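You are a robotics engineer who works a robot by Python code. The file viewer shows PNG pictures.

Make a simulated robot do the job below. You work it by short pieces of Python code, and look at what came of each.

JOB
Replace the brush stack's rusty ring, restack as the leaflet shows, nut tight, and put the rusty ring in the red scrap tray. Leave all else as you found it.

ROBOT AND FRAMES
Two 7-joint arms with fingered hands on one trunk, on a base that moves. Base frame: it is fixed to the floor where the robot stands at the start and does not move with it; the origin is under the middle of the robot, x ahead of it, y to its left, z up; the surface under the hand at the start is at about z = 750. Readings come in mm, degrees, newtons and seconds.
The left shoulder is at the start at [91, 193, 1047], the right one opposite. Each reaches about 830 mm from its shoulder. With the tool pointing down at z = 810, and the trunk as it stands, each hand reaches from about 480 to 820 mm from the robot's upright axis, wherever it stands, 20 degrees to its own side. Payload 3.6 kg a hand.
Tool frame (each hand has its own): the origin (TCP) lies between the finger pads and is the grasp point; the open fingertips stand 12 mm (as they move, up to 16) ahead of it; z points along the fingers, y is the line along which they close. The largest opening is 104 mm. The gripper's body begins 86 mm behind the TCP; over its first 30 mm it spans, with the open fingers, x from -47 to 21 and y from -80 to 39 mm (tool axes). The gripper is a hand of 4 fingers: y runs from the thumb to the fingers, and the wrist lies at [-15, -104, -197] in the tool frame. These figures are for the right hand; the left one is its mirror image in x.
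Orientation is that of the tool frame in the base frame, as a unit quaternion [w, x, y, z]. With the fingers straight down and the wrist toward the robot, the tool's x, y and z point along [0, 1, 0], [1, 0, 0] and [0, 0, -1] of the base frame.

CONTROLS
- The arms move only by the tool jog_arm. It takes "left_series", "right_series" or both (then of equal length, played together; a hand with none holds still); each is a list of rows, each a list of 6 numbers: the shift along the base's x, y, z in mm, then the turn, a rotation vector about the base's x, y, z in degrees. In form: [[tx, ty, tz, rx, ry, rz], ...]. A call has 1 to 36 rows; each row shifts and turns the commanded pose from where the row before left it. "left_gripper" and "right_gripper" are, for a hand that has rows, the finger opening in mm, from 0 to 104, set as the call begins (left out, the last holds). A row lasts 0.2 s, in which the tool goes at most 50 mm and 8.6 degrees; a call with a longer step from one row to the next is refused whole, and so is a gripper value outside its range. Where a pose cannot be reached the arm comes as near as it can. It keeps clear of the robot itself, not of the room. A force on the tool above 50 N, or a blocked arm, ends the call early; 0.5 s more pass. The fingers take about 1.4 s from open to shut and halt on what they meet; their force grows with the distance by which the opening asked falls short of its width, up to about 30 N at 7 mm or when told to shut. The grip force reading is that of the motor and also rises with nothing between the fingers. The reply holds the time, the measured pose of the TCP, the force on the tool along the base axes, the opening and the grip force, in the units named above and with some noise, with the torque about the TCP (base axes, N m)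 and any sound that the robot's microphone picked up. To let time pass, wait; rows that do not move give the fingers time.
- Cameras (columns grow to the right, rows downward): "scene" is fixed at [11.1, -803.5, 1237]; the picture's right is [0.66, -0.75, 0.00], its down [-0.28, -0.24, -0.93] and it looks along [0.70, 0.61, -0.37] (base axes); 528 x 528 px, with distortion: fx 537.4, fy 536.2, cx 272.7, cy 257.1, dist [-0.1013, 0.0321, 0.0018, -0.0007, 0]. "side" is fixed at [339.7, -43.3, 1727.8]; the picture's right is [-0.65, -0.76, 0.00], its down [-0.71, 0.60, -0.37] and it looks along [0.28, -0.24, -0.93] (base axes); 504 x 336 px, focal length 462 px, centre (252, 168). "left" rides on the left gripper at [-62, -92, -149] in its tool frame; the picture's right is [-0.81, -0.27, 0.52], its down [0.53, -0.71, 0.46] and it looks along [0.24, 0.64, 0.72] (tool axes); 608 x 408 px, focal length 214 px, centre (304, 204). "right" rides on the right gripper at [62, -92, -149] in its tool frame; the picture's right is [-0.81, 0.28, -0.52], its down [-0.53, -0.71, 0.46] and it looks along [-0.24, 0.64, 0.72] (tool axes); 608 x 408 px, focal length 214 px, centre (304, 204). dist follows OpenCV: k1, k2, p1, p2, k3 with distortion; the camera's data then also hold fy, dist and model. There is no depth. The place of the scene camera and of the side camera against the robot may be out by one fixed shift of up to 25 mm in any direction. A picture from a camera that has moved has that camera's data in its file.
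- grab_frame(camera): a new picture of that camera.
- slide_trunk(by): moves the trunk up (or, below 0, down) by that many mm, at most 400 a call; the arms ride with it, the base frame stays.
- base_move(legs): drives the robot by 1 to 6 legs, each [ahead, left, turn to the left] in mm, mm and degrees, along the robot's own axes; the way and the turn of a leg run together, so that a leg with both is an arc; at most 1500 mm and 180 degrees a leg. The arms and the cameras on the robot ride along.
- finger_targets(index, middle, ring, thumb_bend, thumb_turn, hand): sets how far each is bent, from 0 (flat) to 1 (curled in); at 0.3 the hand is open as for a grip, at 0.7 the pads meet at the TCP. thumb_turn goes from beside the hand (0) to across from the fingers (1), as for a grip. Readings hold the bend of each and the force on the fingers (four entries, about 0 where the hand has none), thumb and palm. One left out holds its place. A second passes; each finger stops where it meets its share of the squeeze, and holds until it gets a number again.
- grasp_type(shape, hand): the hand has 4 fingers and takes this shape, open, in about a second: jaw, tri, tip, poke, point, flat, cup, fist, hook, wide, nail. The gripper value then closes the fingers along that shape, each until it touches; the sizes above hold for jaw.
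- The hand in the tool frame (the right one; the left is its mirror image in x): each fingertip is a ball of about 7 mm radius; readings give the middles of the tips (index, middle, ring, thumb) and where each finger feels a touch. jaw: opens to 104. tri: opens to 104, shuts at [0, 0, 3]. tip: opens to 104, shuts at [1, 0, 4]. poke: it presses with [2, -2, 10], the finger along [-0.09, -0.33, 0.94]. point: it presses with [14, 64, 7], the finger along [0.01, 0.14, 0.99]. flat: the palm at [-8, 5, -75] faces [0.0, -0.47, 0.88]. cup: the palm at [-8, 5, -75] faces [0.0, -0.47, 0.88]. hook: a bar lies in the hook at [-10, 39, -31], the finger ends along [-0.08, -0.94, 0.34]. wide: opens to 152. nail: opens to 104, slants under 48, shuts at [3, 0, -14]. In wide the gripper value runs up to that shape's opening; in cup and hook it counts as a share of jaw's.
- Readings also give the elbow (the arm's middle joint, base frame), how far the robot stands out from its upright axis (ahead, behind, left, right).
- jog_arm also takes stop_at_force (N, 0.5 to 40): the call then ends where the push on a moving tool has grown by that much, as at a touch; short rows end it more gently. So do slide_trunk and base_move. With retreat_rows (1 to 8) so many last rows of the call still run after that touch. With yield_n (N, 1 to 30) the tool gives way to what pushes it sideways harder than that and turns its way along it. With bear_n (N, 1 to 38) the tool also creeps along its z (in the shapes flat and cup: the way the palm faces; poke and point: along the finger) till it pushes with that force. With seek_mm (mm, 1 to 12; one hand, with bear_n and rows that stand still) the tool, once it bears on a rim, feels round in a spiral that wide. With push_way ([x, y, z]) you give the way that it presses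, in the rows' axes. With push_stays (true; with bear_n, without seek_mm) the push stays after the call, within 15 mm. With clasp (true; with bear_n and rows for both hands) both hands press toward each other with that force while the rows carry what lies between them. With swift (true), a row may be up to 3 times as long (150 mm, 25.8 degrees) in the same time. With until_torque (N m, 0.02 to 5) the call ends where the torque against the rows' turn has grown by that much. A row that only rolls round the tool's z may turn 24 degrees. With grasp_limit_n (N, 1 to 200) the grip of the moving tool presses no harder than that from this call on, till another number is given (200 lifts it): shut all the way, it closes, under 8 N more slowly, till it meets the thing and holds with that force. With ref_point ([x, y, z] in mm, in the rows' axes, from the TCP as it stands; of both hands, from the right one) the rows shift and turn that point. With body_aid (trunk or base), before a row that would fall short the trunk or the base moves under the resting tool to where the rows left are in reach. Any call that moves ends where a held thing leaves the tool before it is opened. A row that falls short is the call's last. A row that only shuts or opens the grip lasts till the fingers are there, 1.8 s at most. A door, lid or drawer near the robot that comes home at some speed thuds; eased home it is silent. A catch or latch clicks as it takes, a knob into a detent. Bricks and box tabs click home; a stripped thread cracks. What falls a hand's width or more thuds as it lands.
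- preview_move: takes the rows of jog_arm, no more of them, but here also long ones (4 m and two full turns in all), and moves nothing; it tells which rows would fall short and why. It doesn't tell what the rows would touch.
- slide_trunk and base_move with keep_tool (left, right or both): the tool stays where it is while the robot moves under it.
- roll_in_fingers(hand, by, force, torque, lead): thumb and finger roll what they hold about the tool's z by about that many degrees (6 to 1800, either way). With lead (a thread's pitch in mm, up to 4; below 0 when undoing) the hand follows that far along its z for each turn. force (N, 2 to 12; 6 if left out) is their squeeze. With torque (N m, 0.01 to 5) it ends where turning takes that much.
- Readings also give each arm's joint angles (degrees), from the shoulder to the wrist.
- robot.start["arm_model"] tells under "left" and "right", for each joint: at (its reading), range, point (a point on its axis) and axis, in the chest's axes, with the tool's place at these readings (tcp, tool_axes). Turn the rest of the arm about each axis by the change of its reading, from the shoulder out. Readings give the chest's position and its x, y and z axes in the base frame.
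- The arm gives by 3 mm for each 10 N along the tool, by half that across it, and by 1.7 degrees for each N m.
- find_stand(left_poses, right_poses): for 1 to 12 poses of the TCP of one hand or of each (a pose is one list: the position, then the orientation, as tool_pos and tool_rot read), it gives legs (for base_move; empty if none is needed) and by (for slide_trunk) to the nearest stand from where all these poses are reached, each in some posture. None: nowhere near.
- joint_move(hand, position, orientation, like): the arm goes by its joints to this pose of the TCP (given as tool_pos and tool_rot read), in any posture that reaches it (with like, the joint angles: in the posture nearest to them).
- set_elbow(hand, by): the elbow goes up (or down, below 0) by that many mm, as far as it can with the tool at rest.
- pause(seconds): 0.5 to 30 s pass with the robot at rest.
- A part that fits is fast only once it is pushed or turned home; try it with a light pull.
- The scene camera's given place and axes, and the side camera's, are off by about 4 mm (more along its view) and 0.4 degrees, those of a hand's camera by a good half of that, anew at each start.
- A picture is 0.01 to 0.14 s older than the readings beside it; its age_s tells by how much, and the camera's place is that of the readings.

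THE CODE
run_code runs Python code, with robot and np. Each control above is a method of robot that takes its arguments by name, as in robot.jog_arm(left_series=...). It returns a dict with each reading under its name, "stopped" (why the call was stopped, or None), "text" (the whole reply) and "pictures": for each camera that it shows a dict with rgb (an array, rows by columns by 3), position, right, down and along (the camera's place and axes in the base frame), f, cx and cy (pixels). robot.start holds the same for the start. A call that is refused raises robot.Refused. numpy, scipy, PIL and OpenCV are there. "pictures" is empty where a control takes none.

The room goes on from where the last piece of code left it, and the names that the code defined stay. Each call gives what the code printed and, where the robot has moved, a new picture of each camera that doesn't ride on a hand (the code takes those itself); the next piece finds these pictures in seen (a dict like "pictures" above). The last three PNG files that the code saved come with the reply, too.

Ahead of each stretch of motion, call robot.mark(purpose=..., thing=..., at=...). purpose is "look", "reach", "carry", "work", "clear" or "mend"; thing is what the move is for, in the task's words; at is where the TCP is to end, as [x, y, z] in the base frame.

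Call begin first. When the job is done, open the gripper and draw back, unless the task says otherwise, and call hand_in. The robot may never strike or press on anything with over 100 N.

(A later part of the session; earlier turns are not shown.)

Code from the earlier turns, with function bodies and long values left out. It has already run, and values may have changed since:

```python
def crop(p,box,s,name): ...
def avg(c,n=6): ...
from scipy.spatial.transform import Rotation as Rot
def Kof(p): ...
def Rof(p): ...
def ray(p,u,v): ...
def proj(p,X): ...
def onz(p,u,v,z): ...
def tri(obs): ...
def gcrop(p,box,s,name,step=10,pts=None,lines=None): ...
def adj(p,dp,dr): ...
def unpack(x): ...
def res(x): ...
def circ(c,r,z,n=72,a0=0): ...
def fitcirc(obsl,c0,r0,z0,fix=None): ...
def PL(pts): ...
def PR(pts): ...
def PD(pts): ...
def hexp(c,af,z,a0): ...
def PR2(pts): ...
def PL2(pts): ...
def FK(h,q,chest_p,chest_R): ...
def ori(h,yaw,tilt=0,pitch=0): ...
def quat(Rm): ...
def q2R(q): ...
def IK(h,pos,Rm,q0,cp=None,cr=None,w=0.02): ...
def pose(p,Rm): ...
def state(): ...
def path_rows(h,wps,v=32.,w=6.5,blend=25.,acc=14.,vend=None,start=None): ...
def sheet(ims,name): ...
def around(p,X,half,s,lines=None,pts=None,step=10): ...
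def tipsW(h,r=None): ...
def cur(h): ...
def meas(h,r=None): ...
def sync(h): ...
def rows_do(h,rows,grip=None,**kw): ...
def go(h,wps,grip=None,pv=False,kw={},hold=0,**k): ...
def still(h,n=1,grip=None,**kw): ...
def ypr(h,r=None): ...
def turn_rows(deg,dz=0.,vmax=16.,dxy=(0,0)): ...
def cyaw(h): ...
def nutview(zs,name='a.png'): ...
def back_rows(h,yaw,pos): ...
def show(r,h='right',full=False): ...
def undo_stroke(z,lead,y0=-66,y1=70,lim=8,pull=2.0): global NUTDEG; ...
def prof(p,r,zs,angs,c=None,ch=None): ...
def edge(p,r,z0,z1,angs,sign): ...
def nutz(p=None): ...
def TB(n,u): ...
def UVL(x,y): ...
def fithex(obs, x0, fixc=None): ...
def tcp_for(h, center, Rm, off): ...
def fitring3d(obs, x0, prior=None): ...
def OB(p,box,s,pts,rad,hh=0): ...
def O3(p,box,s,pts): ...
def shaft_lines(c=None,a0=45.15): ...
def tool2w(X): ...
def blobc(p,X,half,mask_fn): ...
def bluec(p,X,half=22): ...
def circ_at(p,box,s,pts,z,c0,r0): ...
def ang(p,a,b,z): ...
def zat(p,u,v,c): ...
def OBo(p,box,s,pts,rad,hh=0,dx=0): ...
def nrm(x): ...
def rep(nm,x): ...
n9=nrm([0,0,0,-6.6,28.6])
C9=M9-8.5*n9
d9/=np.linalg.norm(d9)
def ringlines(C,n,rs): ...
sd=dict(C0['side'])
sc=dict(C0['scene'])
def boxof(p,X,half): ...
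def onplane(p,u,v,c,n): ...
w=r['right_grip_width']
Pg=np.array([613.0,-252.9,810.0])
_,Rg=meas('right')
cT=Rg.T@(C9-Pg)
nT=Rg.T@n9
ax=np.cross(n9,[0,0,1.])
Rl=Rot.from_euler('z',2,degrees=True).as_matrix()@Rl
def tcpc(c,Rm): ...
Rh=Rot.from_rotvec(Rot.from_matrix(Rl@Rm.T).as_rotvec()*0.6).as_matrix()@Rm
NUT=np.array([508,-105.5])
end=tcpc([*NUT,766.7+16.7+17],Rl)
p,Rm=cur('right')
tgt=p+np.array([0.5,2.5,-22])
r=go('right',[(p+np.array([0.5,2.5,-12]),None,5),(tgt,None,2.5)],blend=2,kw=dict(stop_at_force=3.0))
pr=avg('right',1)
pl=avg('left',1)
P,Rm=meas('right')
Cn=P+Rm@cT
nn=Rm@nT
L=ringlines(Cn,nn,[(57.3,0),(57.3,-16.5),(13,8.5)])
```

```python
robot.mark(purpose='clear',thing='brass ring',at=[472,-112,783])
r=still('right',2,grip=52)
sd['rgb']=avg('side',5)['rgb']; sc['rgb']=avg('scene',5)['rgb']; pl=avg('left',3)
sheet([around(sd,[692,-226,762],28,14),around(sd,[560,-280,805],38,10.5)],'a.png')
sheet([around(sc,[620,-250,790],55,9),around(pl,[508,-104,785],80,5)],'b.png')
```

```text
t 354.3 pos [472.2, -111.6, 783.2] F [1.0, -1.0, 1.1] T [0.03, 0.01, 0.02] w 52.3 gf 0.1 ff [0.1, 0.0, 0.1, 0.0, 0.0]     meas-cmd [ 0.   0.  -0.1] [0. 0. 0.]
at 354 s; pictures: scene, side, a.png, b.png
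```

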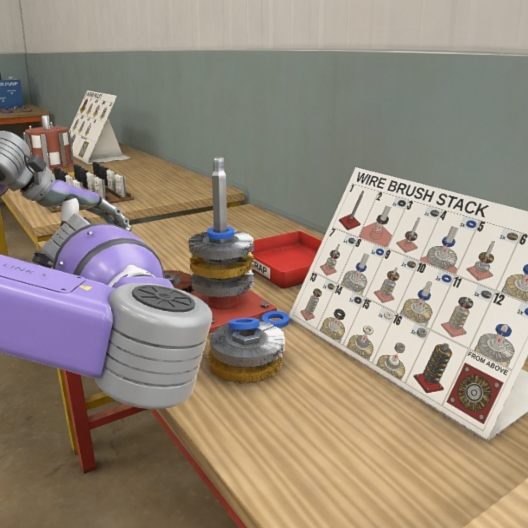

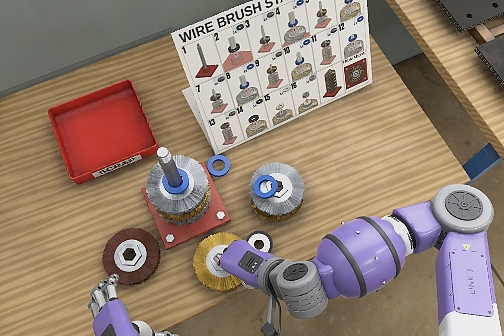

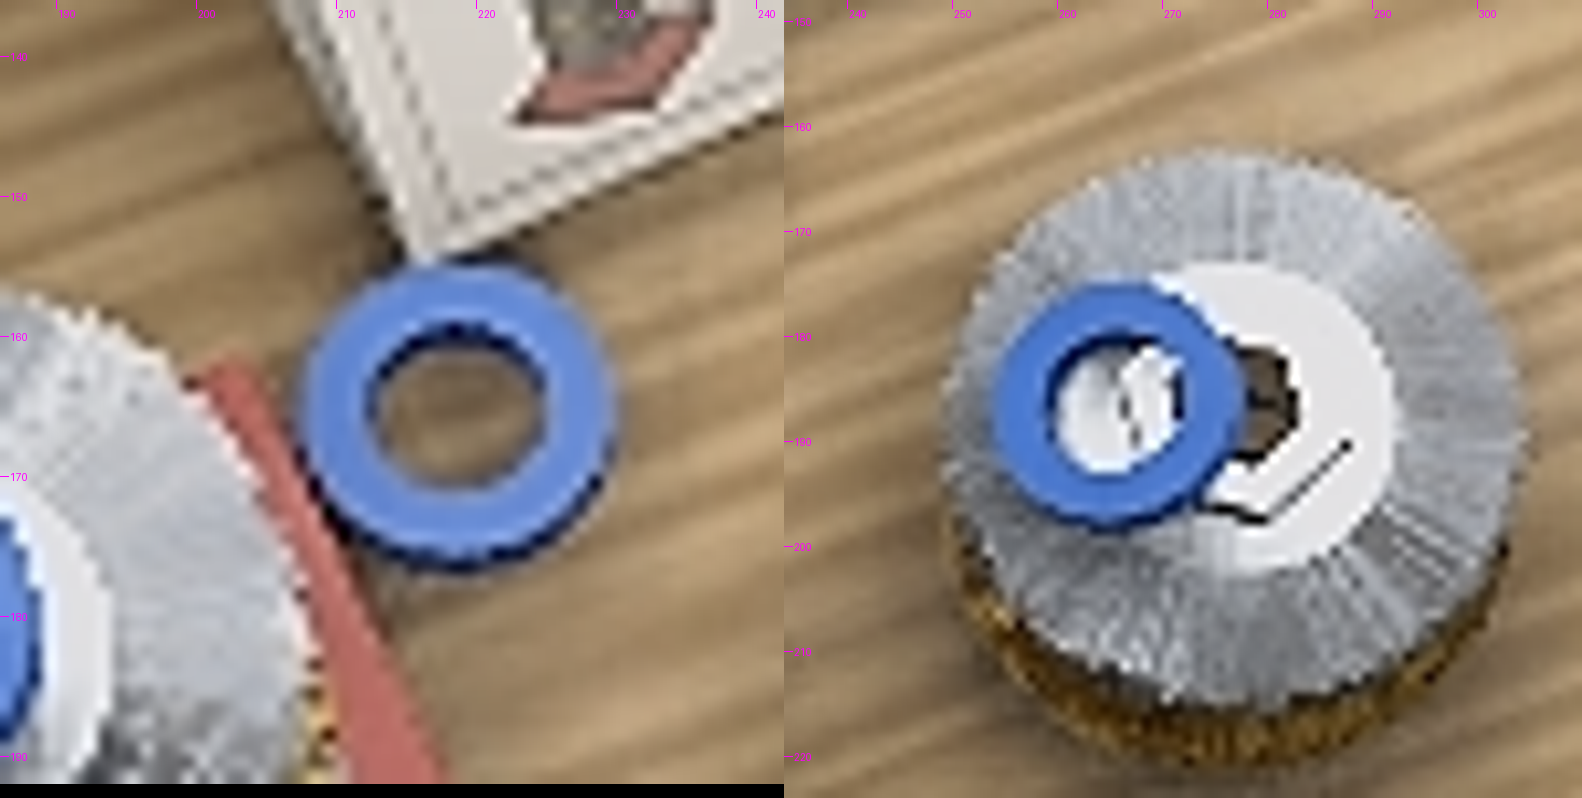

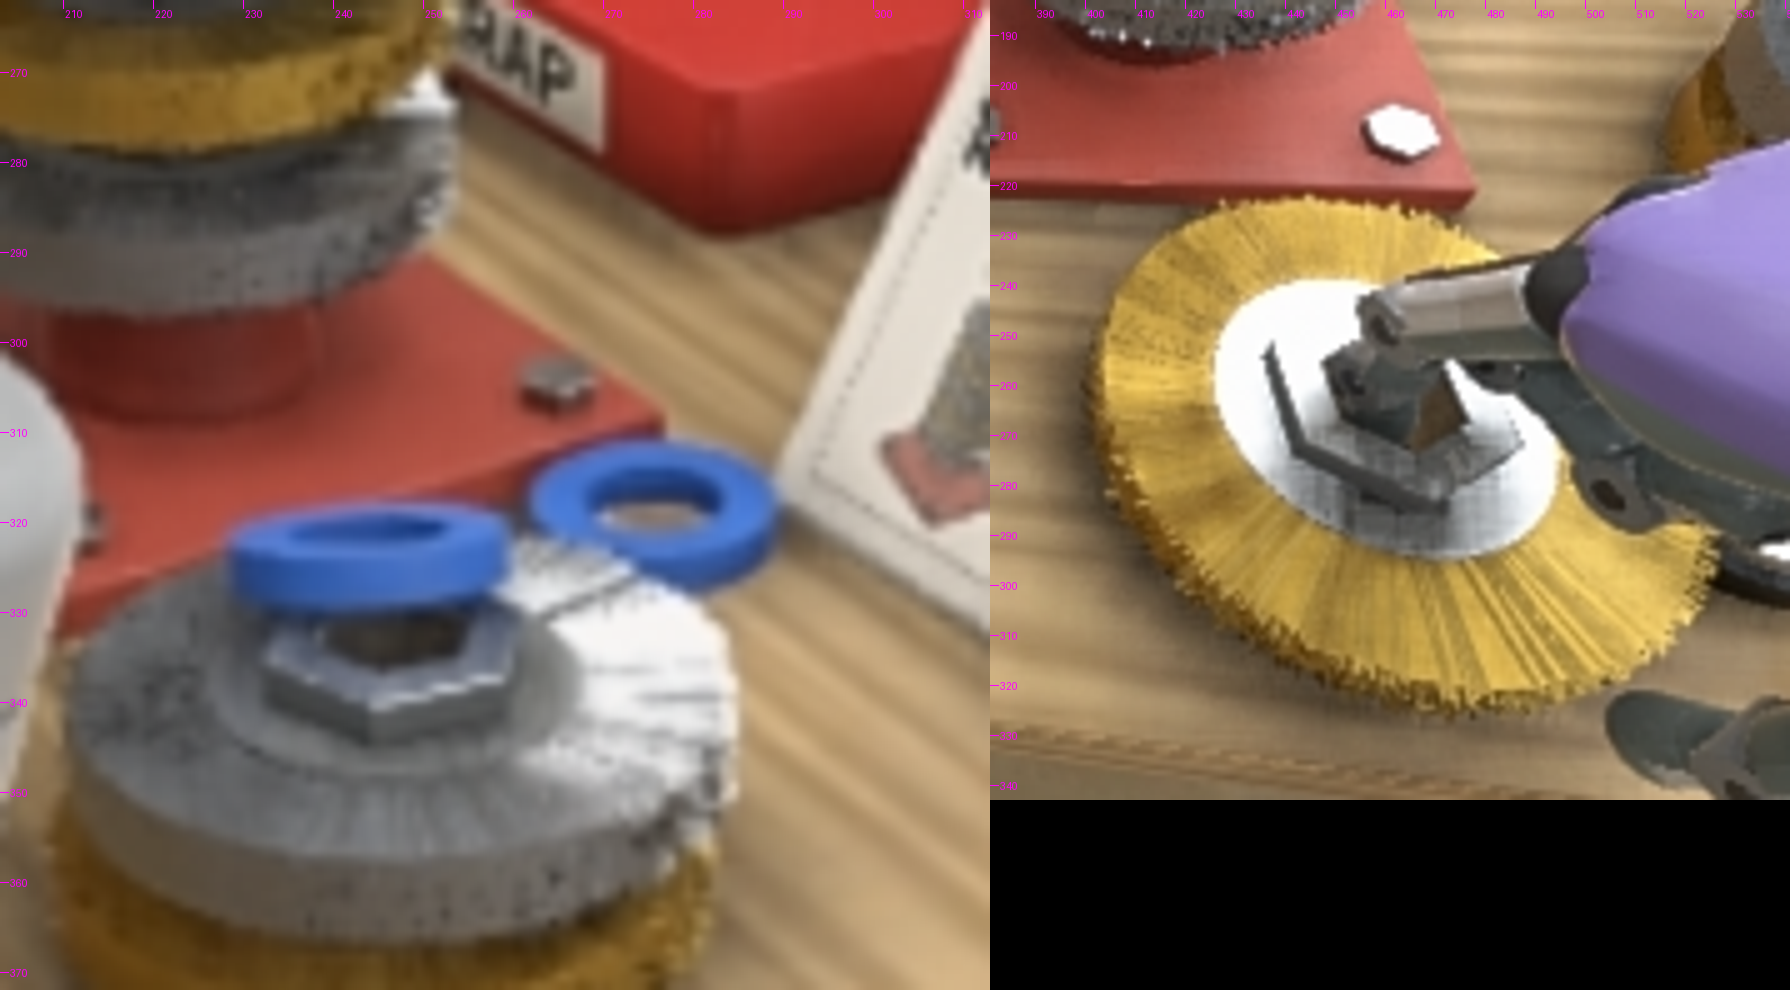

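```python
b=boxof(sd,[692,-226,762],28)
c=circ_at(sd,(b[0],b[1]),14,[(298,400),(618,400),(457,260),(457,556),(345,300),(572,300),(345,510),(570,510)],762.5,(690,-230),25); print('sp10 side',c)
c2=circ_at(sd,(b[0],b[1]),14,[(365,408),(547,408),(457,322),(457,492)],762.5,(690,-230),14); print(c2)
S10=np.array([c[0]-2.3,c[1]+0.6])
Rs=ori('right',-5,0,-6); yv=Rs[:,1].copy(); yv[2]=0; yv/=np.linalg.norm(yv)
g10=np.r_[S10-19.7*yv[:2],763.0]; print(g10)
p,Rm=cur('right')
robot.mark(purpose='clear',thing='brass ring',at=[472,-112,812])
r=go('right',[(p+np.array([-0.5,0,28]),None,12)],vend=10)
robot.mark(purpose='mend',thing='spacer lying on the table',at=[float(x) for x in g10])
r=go('right',[((478,-125,835),None),((530,-215,865),ori('right',5,0,-6)),((625,-240,850),Rs),(g10+[0,0,50],None),(g10+[0,0,26],None,12)],grip=22,pv=True,v=40)
pr=avg('right',3); pl=avg('left',3); sd['rgb']=avg('side',3)['rgb']; sc['rgb']=avg('scene',3)['rgb']
tp=tipsW('right'); print(tp)
L=[circ(S10,25,762.5),circ(S10,14.4,762.5),np.array([tp[0],tp[0]-[0,0,26]]),np.array([tp[3],tp[3]-[0,0,26]])]
sheet([around(pr,[*S10,770],50,8,lines=L),around(sc,[*S10,785],45,9,lines=L)],'a.png')
sheet([around(pl,[508,-104,785],80,5),around(sd,[508,-104,785],36,11)],'b.png')
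```

```text
sp10 side [ 684.5 -232.6   25.5]
[ 684.5 -232.2   14.5]
[ 662.57 -230.28  763.  ]
t 355.3 pos [472.6, -111.0, 810.9] F [0.0, 0.7, -0.3] T [0.01, 0.02, 0.0] w 52.4 gf 0.1 ff [0.0, 0.0, 0.1, 0.0, 0.1]     meas-cmd [ 0.9  0.6 -0.4] [-0.  0.  0.]
11 rows; every row is in reach
t 357.9 pos [661.5, -229.7, 788.9] F [0.2, -0.2, -0.1] T [0.0, 0.0, -0.02] w 22.3 gf 0.1 ff [0.0, 0.0, 0.1, 0.0, 0.1]     meas-cmd [-1.07  0.58 -0.1 ] [0.18 0.23 0.14]
[[ 679.33 -231.21  786.88]
 [ 653.09 -236.85  836.14]
 [ 646.49 -253.97  843.11]
 [ 642.86 -228.5   783.7 ]]
at 358 s; pictures: scene, side, a.png, b.png
```

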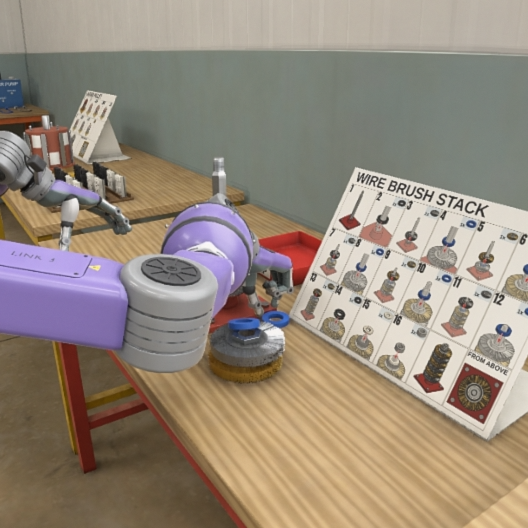

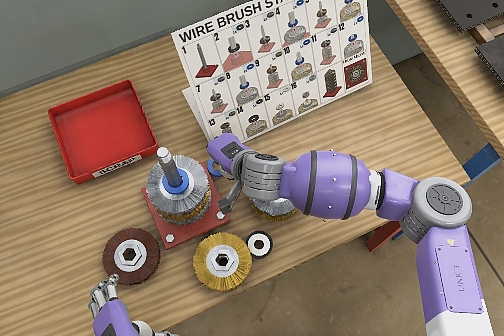

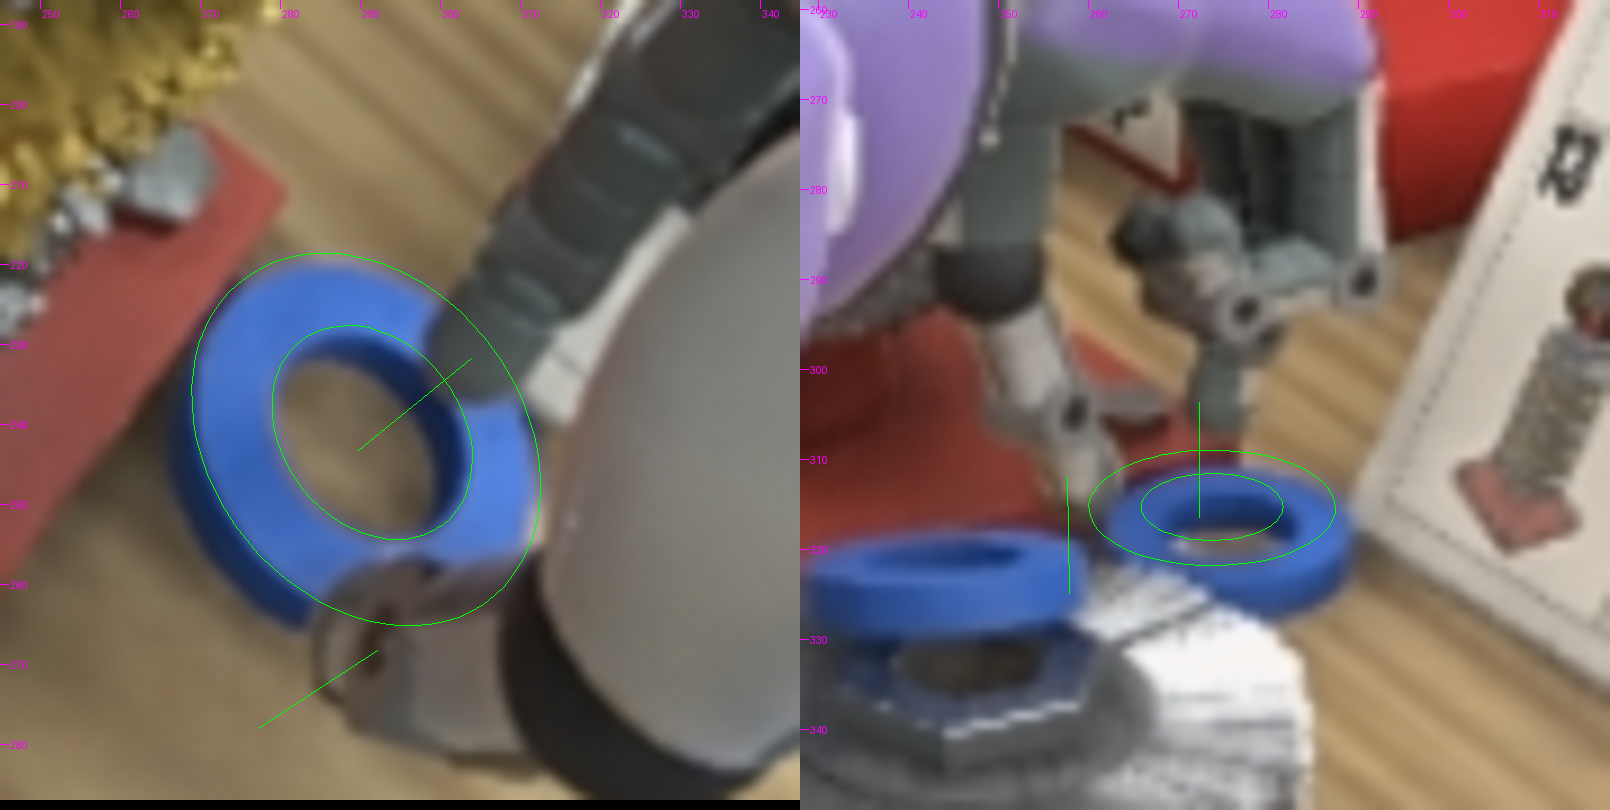

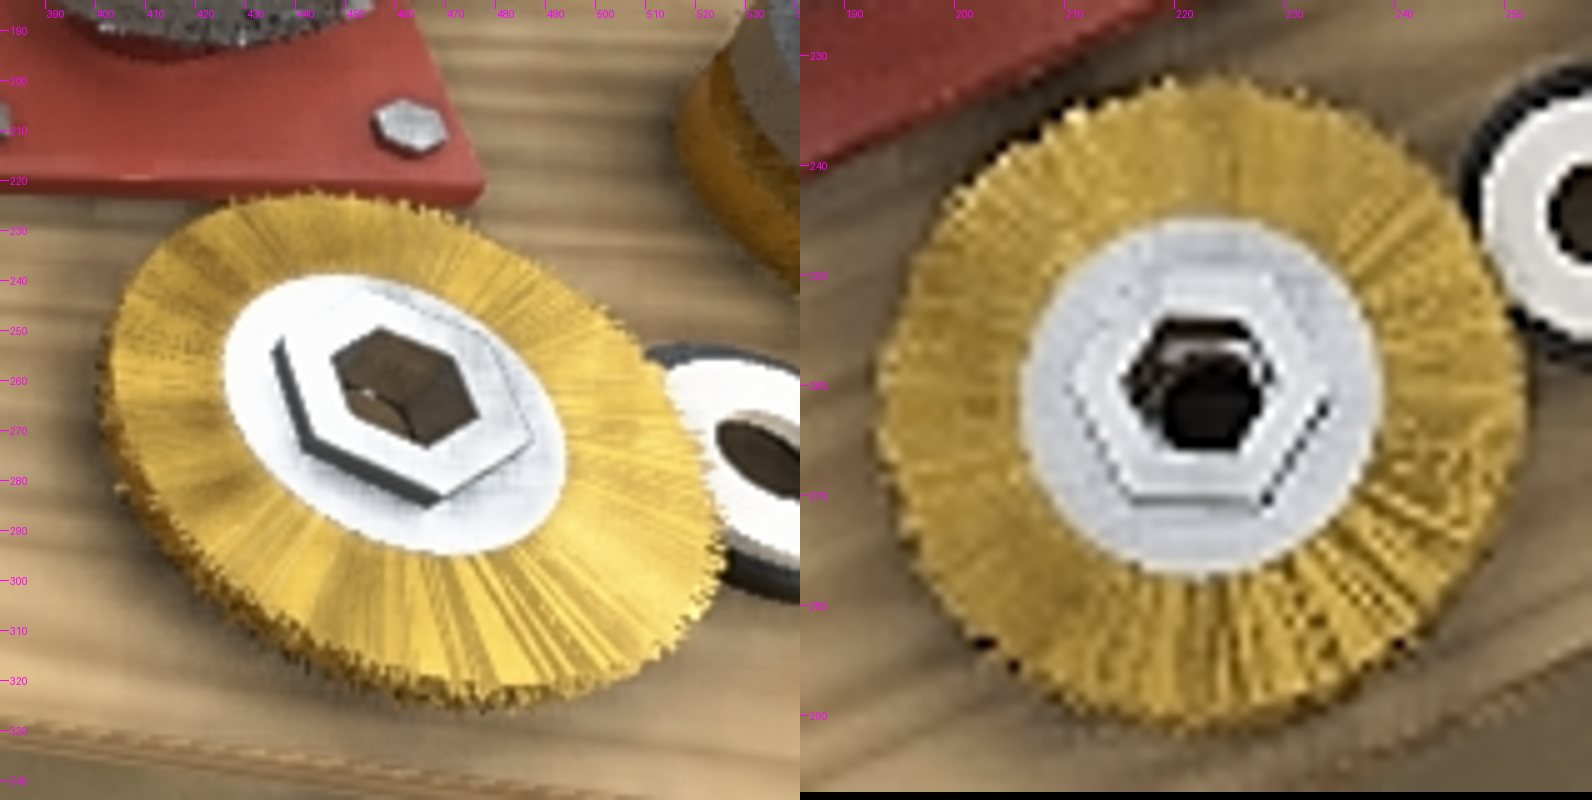

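```python
bl=boxof(pl,[508,-104,785],80); bs=boxof(sd,[508,-104,785],36)
obsL=[(pl,bl[0]+x/5,bl[1]+y/5) for x,y in [(281,336),(312,437),(443,497),(534,440),(487,338),(367,288)]]
obsS=[(sd,bs[0]+(x-800)/11,bs[1]+y/11) for x,y in [(1066,386),(1133,494),(1262,500),(1326,392),(1262,274),(1133,272)]]
print('left',fithex(obsL,[508,-104,24,791.7,45])); print('side',fithex(obsS,[510,-104,24,791.7,45]))
for p_,ob in ((pl,obsL),(sd,obsS)):
    Q=np.array([onz(p_,u,v,791.7)[:2] for _,u,v in ob]); c=Q.mean(0); d=Q-c
    print(c,np.hypot(*d.T).round(1),np.degrees(np.angle(np.mean(np.exp(6j*np.arctan2(d[:,1],d[:,0])))))/6%60)
tgt=g10+[1.2,-1.2,0.6]
robot.mark(purpose='mend',thing='spacer lying on the table',at=[float(x) for x in tgt])
r=go('right',[(tgt+[0,0,12],None,7),(tgt,None,4)],blend=3,kw=dict(stop_at_force=4))
r=still('right',2,grip=0,grasp_limit_n=7)
print(tipsW('right'))
if 4<r['right_grip_width']<14:
    p,_=cur('right'); r=go('right',[(p+[-5,-3,30],None,10)])
pr=avg('right',2); sc['rgb']=avg('scene',2)['rgb']
P,Rm=meas('right'); sT10=Rs.T@(np.r_[S10,762.5]-tgt); Cn=P+Rm@sT10
L=[circ(Cn,25,Cn[2]),circ(Cn,14.4,Cn[2])]
sheet([around(pr,Cn,50,8,lines=L),around(sc,Cn,45,9,lines=L)],'a.png')
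```

```text
left (array([ 1248.21, -1331.01,   227.04, -1267.76,    47.78]), np.float64(0.59))
side (array([ 522.2 , -109.04,   25.32,  719.66,   49.89]), np.float64(0.55))
[ 508.66 -102.06] [24.  24.6 24.2 23.9 24.  24.4] 47.904348300886625
[ 509.42 -104.04] [23.8 22.4 23.9 23.5 23.4 24.1] 49.89920027830708
t 359.4 pos [664.9, -230.2, 764.7] F [0.1, -0.3, 2.4] T [0.01, 0.06, 0.04] w 22.4 gf 0.0 ff [0.0, 0.0, 0.0, 2.7, 0.1]     meas-cmd [1.13 1.28 1.1 ] [0.1  0.15 0.22]
t 361.1 pos [665.3, -231.8, 764.6] F [-1.0, 0.5, 0.2] T [0.01, 0.04, 0.0] w 6.4 gf 7.3 ff [5.8, 0.0, 0.1, 6.0, 0.1]     meas-cmd [ 1.53 -0.32  1.  ] [0.1  0.15 0.22]
[[ 674.39 -231.95  761.41]
 [ 656.53 -238.57  817.03]
 [ 649.8  -255.48  824.51]
 [ 655.45 -231.47  760.58]]
t 362.3 pos [660.9, -231.7, 778.4] F [0.4, 0.3, 0.1] T [0.0, 0.01, 0.01] w 0.0 gf 5.0 ff [0.0, 0.0, 0.0, 0.0, 0.0] ['stopped in row 4 (right hand): the held thing left the tool; the commanded pose is now the measured one']    meas-cmd [0. 0. 0.] [0. 0. 0.]
at 362 s; pictures: scene, side, a.png
```

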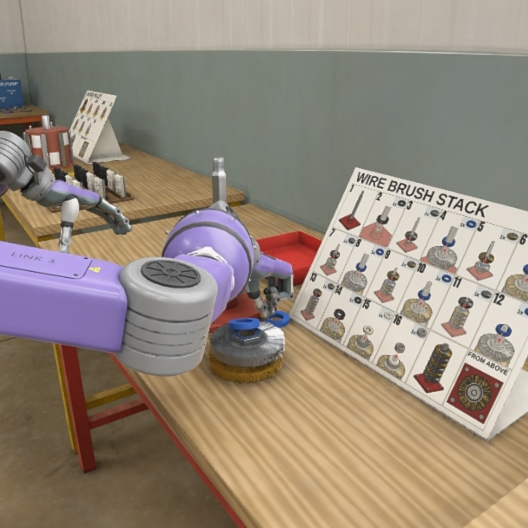

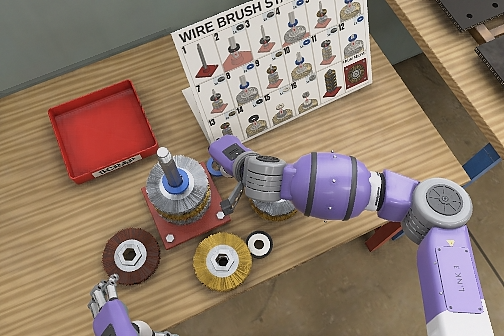

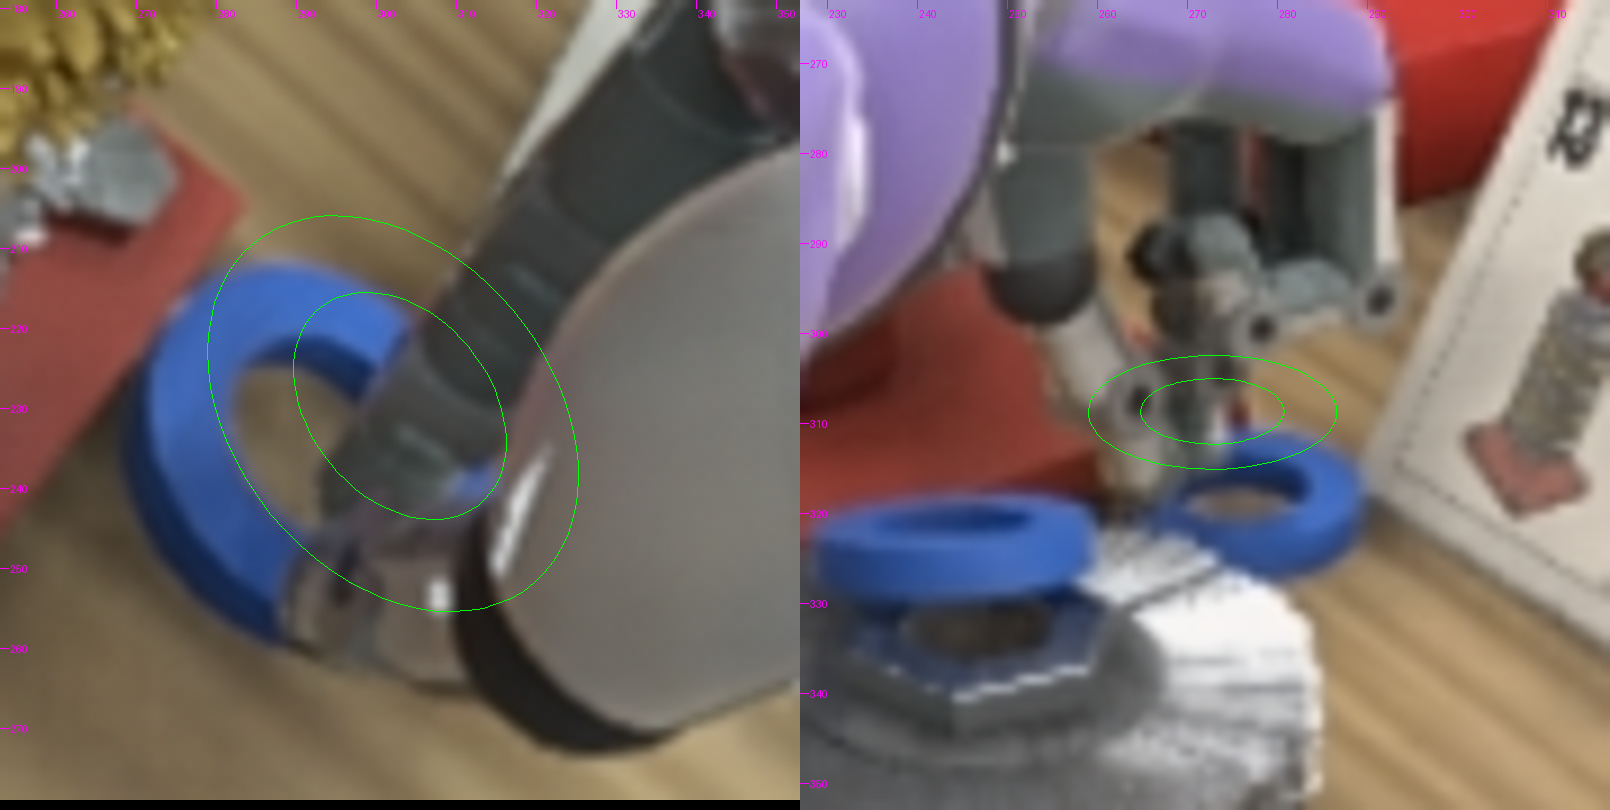

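```python
pr=avg('right',4)
b=boxof(pr,Cn,50)
print(circ_at(pr,b,8,[(148,400),(170,320),(215,275),(275,262),(345,272),(400,305),(175,520),(225,585)],763.3,(682,-232),25))
print(circ_at(pr,b,8,[(233,400),(245,360),(285,338),(330,342),(375,368),(250,470),(280,510)],763.3,(682,-232),14.4))
sd['rgb']=seen['side']['rgb']
b=boxof(sd,[560,-280,805],38)
print('sp12',circ_at(sd,b,10.5,[(x-784,y) for x,y in [(991,405),(1245,398),(1120,282),(1108,524),(1030,315),(1208,315),(1025,490),(1200,490)]],813,(574,-265),25))
P,Rm=meas('right'); print(P,ypr('right') if False else '')
sheet([gcrop(pr,(0,0,608,408),2,None,step=50)],'a.png')
```

```text
[ 680.3 -232.    25.8]
[ 681.3 -230.1   13.3]
sp12 [ 566.7 -267.5   25.3]
[ 660.9 -231.7  778.4]
at 362 s; pictures: a.png
```

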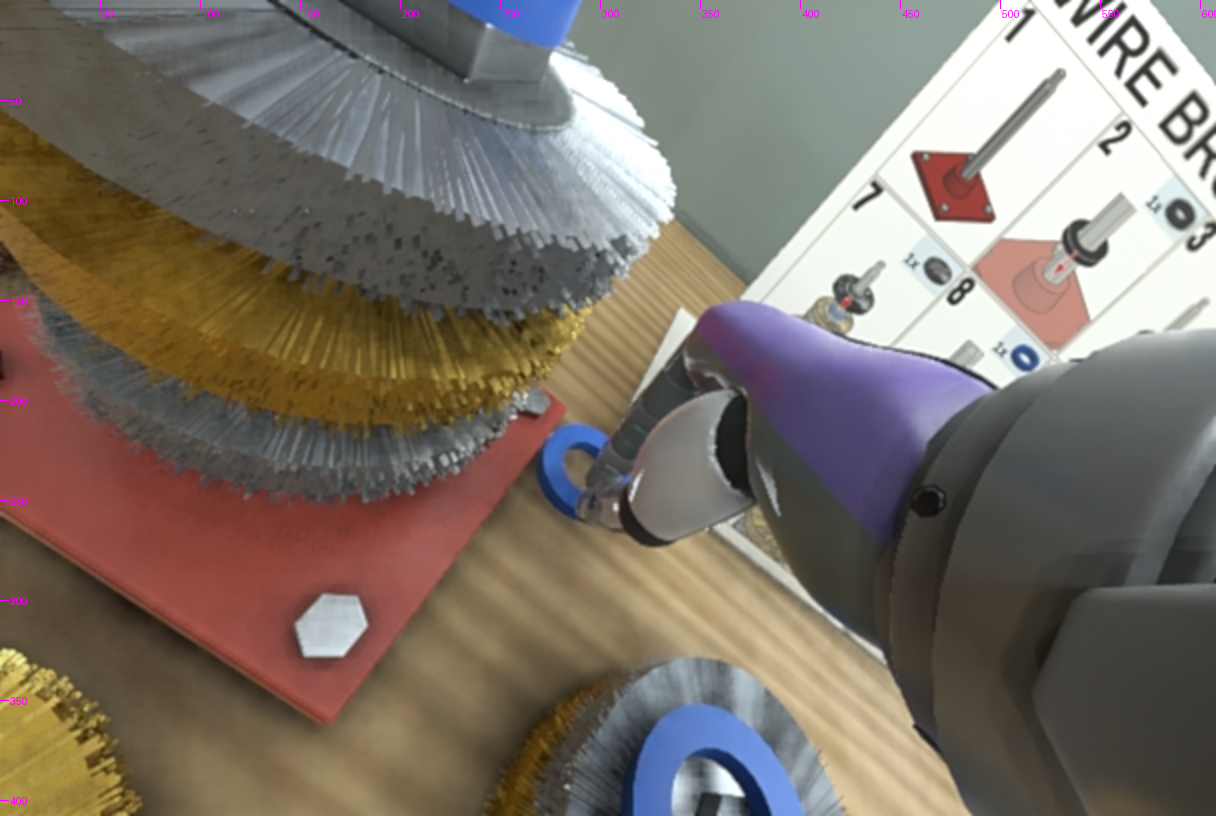

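```python
S10=np.array([681,-231.5])
Rs=ori('right',-5,5,-1.5)
a=np.r_[S10+[-20.5,1.6],762.6]
robot.mark(purpose='mend',thing='spacer lying on the table',at=[float(x) for x in a+[-31,2,0]])
r=go('right',[(a+[0,0,15],Rs,4),(a,None,4)],grip=22,blend=2,kw=dict(stop_at_force=4))
print(tipsW('right'))
p,_=cur('right')
r=go('right',[(p+[-31,1.5,0.3],None,8),(p+[-28,1.5,2],None,6),(p+[-27,1.5,18],None,10)],blend=1.5)
pr=avg('right',3); sc['rgb']=avg('scene',2)['rgb']
Cn=np.array([657,-230,763.3])
L=[circ(Cn,25,Cn[2]),circ(Cn,14.4,Cn[2])]
sheet([around(pr,Cn,50,8,lines=L),around(sc,Cn,45,9,lines=L)],'a.png')
```

```text
t 365.1 pos [662.1, -229.6, 762.5] F [0.0, -0.4, -0.3] T [0.01, 0.01, -0.01] w 22.4 gf 0.0 ff [0.0, 0.1, 0.0, 0.0, 0.0]     meas-cmd [ 1.6  0.3 -0.1] [-0.23 -0.05 -0.18]
[[ 680.81 -230.43  758.67]
 [ 656.22 -241.87  808.08]
 [ 650.07 -258.43  816.27]
 [ 643.36 -227.97  759.17]]
t 366.9 pos [634.5, -229.9, 782.3] F [0.2, 0.2, -0.2] T [0.01, -0.01, 0.0] w 22.4 gf 0.0 ff [0.0, 0.0, 0.1, 0.1, 0.0]     meas-cmd [ 1.  -1.5  1.7] [-0.23 -0.05 -0.18]
at 367 s; pictures: scene, side, a.png
```

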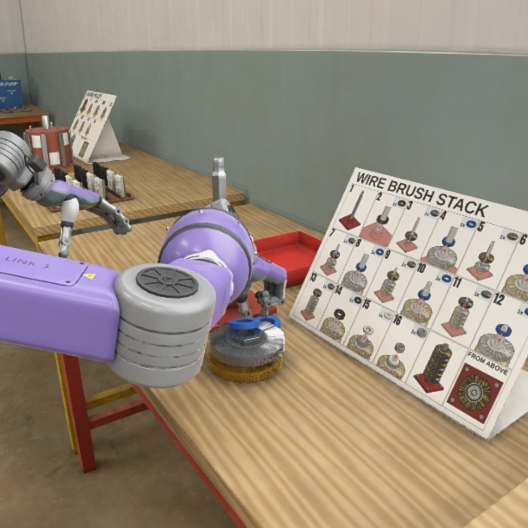

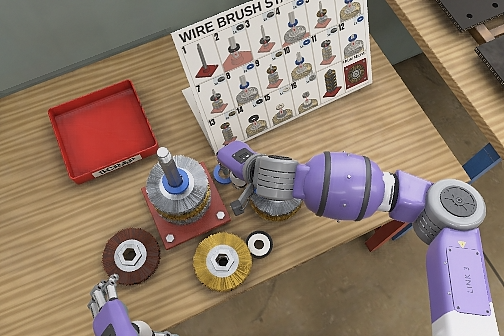

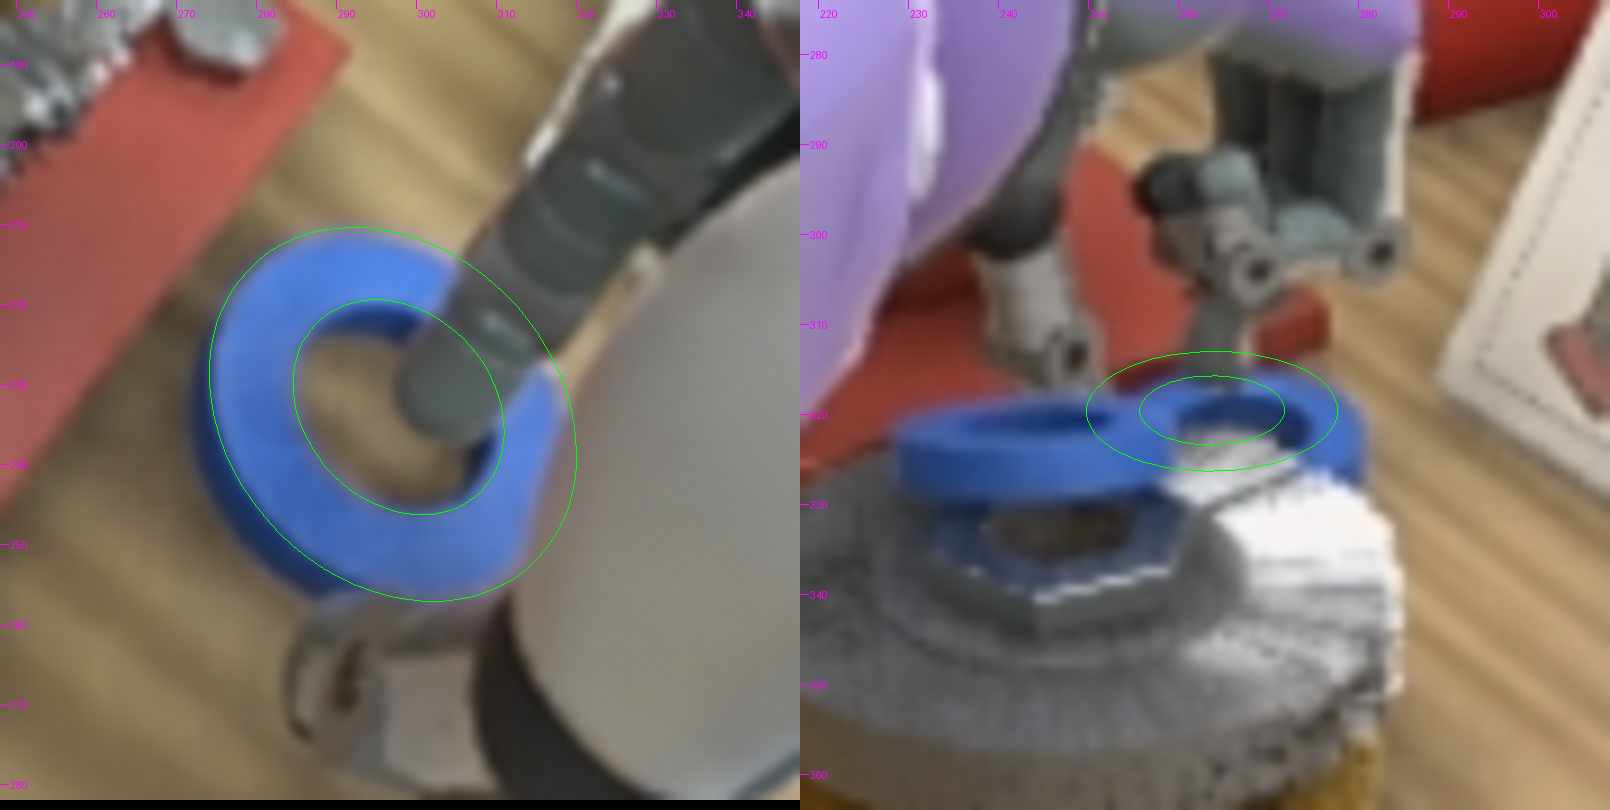

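```python
S10=np.array([656.7,-230.0])
a=np.r_[S10+[-0.8,0.3],761.6]
robot.mark(purpose='mend',thing='spacer lying on the table',at=[float(x) for x in a])
r=go('right',[(a+[0,0,19],None,7),(a,None,5)],grip=63,blend=4,kw=dict(stop_at_force=3))
print(tipsW('right'))
r=still('right',2,grip=0,grasp_limit_n=8)
print(tipsW('right'))
P0,R0_=meas('right')
if 42<r['right_grip_width']<52:
    p,_=cur('right'); r=go('right',[(p+[0,-2,30],None,10)])
pr=avg('right',2); sc['rgb']=avg('scene',2)['rgb']
P,Rm=meas('right'); sT10=R0_.T@(np.r_[S10,762.8]-P0); Cn=P+Rm@sT10
L=[circ(Cn,25,Cn[2]),circ(Cn,14.4,Cn[2])]
sheet([around(pr,Cn,50,8,lines=L),around(sc,Cn,45,9,lines=L)],'a.png')
```

```text
t 368.9 pos [656.5, -230.6, 763.0] F [-0.3, -0.7, 0.0] T [0.01, 0.03, 0.03] w 61.8 gf 0.0 ff [0.0, 0.0, 0.1, 0.7, 0.0]     meas-cmd [ 0.6 -0.9  1.4] [-0.23 -0.05 -0.18]
[[ 694.97 -233.83  759.86]
 [ 650.62 -242.87  808.58]
 [ 644.47 -259.43  816.77]
 [ 617.07 -226.96  758.71]]
t 370.8 pos [656.3, -230.5, 763.1] F [0.0, -0.3, 1.0] T [0.02, 0.06, -0.02] w 43.7 gf 7.9 ff [6.9, 0.1, 0.0, 8.1, 0.0]     meas-cmd [ 0.4 -0.8  1.5] [-0.39 -0.05 -0.1 ]
[[ 684.02 -232.72  759.47]
 [ 649.76 -243.41  816.36]
 [ 646.2  -259.78  823.4 ]
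 [ 624.39 -226.91  759.16]]
t 372.1 pos [657.5, -231.3, 791.6] F [-0.1, 0.1, 0.1] T [0.03, -0.02, -0.02] w 43.6 gf 8.2 ff [7.3, 0.0, 0.0, 7.5, 0.1]     meas-cmd [1.6 0.4 0. ] [-0.39 -0.05 -0.1 ]
at 372 s; pictures: scene, side, a.png
```

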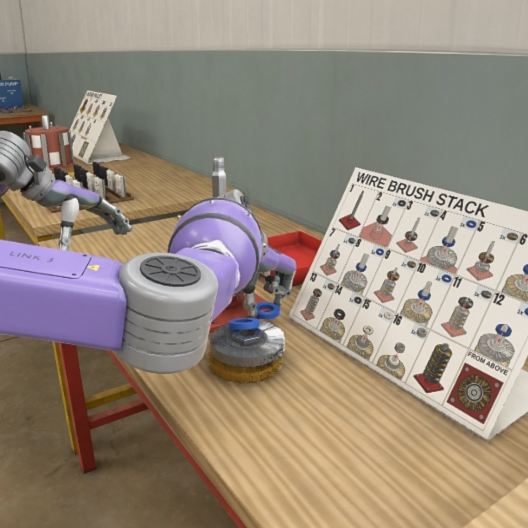

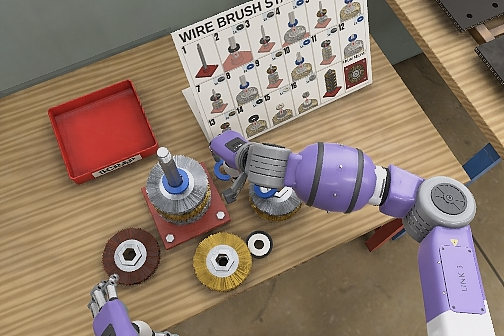

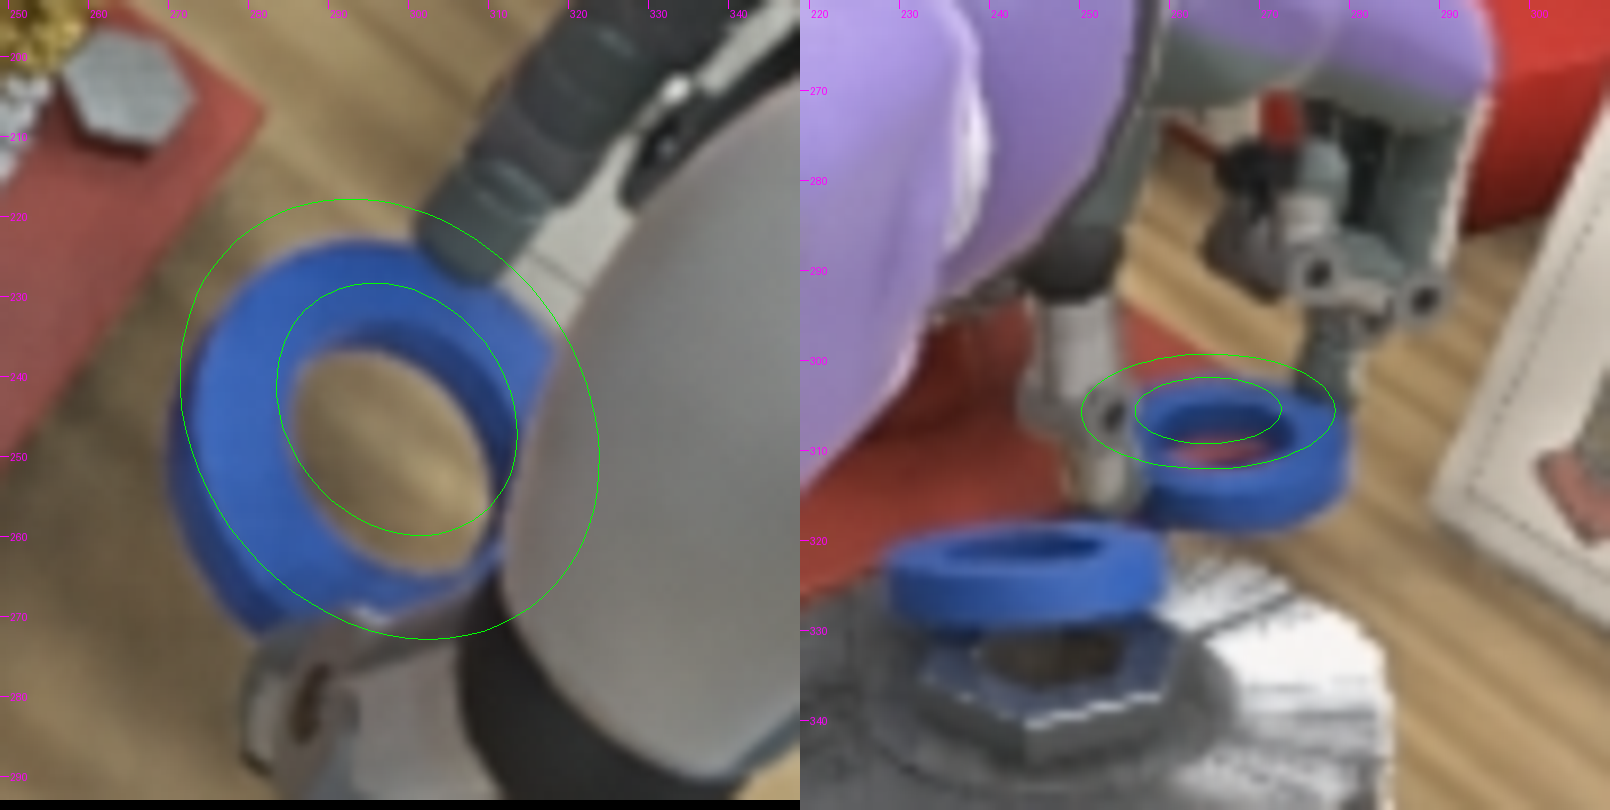

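```python
P,Rm=meas('right'); tp=tipsW('right'); mid=(tp[0]+tp[3])/2
sT10=Rm.T@(np.r_[mid[:2],mid[2]+2.5]-P); print(sT10)
H9=np.array([507.1,-103.4,791.7])
Rs2=ori('right',8,5,-1.5)
end=H9+[0,0,11.5+12]-Rs2@sT10
robot.mark(purpose='carry',thing='spacer onto the brass ring',at=[float(x) for x in end-[0,0,12]])
r=go('right',[((640,-232,822),None),((585,-222,834),None),((528,-188,832),Rs2),(end+[0,-6,10],None),(end,None,10)],v=30,acc=9,blend=22)
pr=avg('right',2); pl=avg('left',2); sd['rgb']=avg('side',1)['rgb']
P,Rm=meas('right'); Cn=P+Rm@sT10; print(Cn)
L=[circ(Cn,25,Cn[2]),circ(Cn,14.4,Cn[2]),circ(H9,24.2,791.7,6,48),circ(H9,14,791.7,6,48)]
dl=np.array([1.5,1.3,0])
sheet([around(pr,Cn-[0,0,8],55,7.5,lines=L),around(pl,Cn-[0,0,8],55,7.5,lines=[l+dl for l in L])],'a.png')
```

```text
[ 0.1  -1.48  1.36]
t 374.9 pos [508.4, -103.9, 818.0] F [0.2, 0.6, -0.8] T [0.0, -0.01, -0.02] w 43.7 gf 8.4 ff [7.1, 0.0, 0.0, 7.3, 0.0]     meas-cmd [-0.16 -0.48  1.42] [-0.23  0.   -0.19]
[ 506.94 -103.88  816.62]
at 375 s; pictures: scene, side, a.png
```

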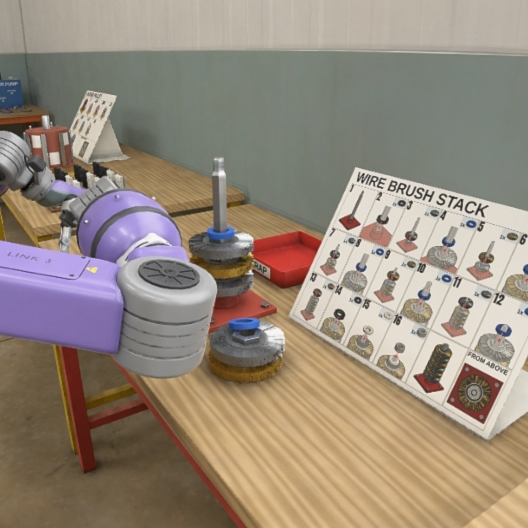

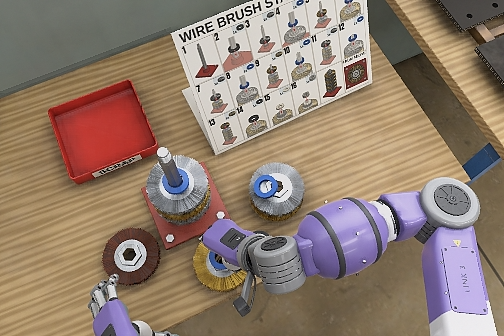

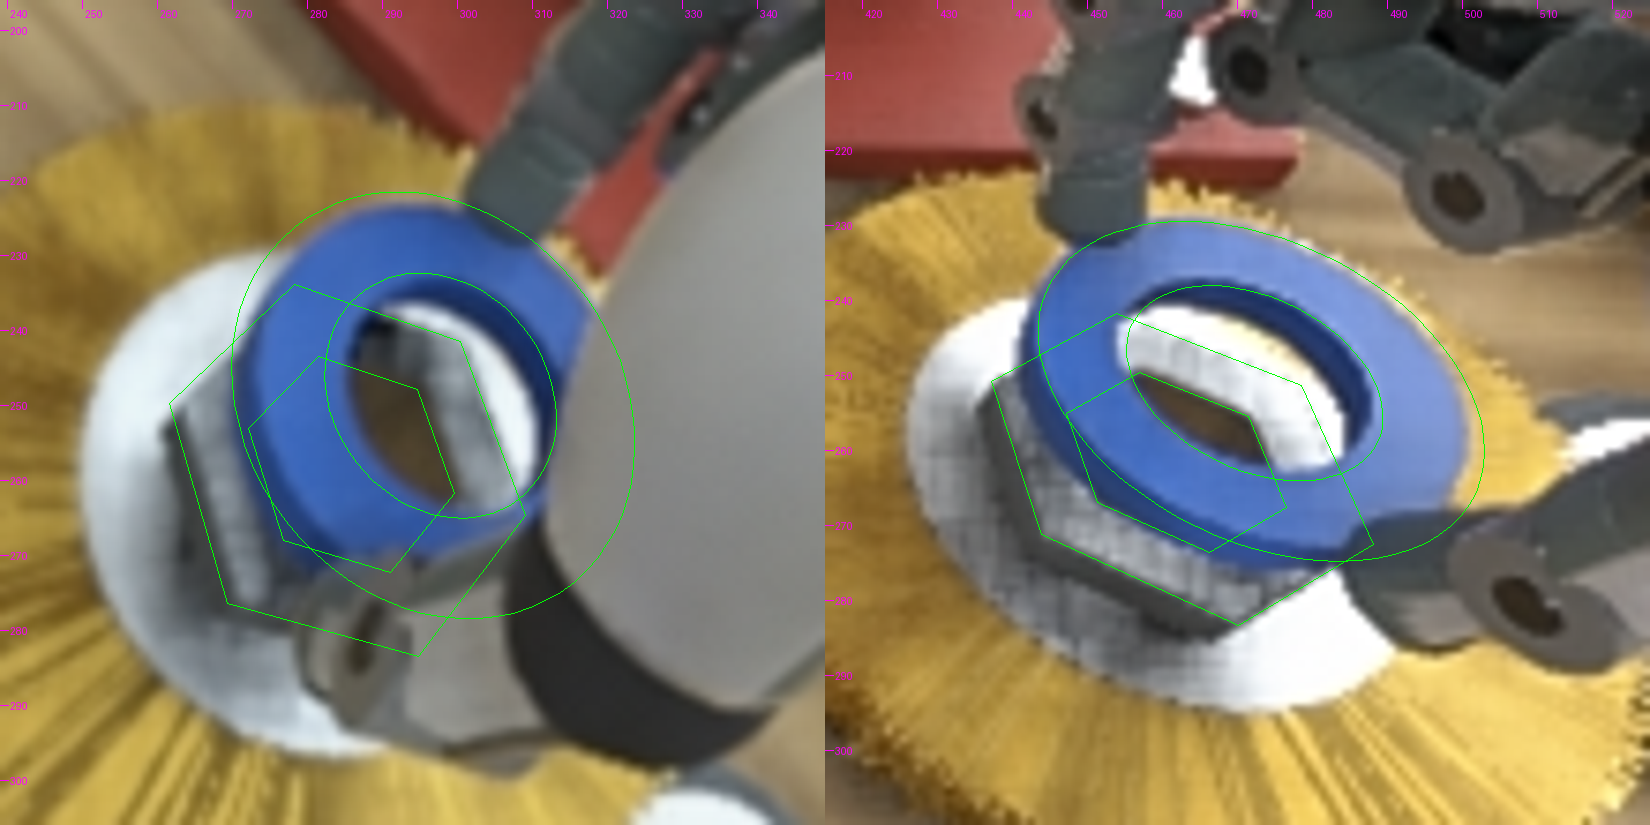

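```python
p,_=cur('right'); tgt=p+[-1.4,0.0,-14]
r=go('right',[(p+[-1.4,0,-6],None,4),(tgt,None,2.5)],blend=1,kw=dict(stop_at_force=1.5))
pr=avg('right',2); pl=avg('left',2)
P,Rm=meas('right'); Cn=P+Rm@sT10; print(Cn)
Cs=H9+[0,0,11.5]
L=[circ(Cs,25,Cs[2]),circ(Cs,14.4,Cs[2]),circ(H9,24.2,791.7,6,48),circ(H9,14,791.7,6,48)]
sheet([around(pr,Cs-[0,0,5],55,7.5,lines=L),around(pl,Cs-[0,0,5],55,7.5,lines=[l+dl for l in L])],'a.png')
```

```text
t 376.7 pos [508.7, -104.4, 805.0] F [-0.1, -0.1, 0.6] T [0.02, -0.04, 0.01] w 43.7 gf 7.9 ff [7.5, 0.0, 0.0, 7.4, 0.1] ["stopped in row 5 (right hand): the force on the tool changed by as much as was asked; the commanded pose now lies on the row's line, as far along as the tool got"]    meas-cmd [0. 0. 0.] [0. 0. 0.]
[ 507.24 -104.39  803.61]
at 377 s; pictures: scene, side, a.png
```

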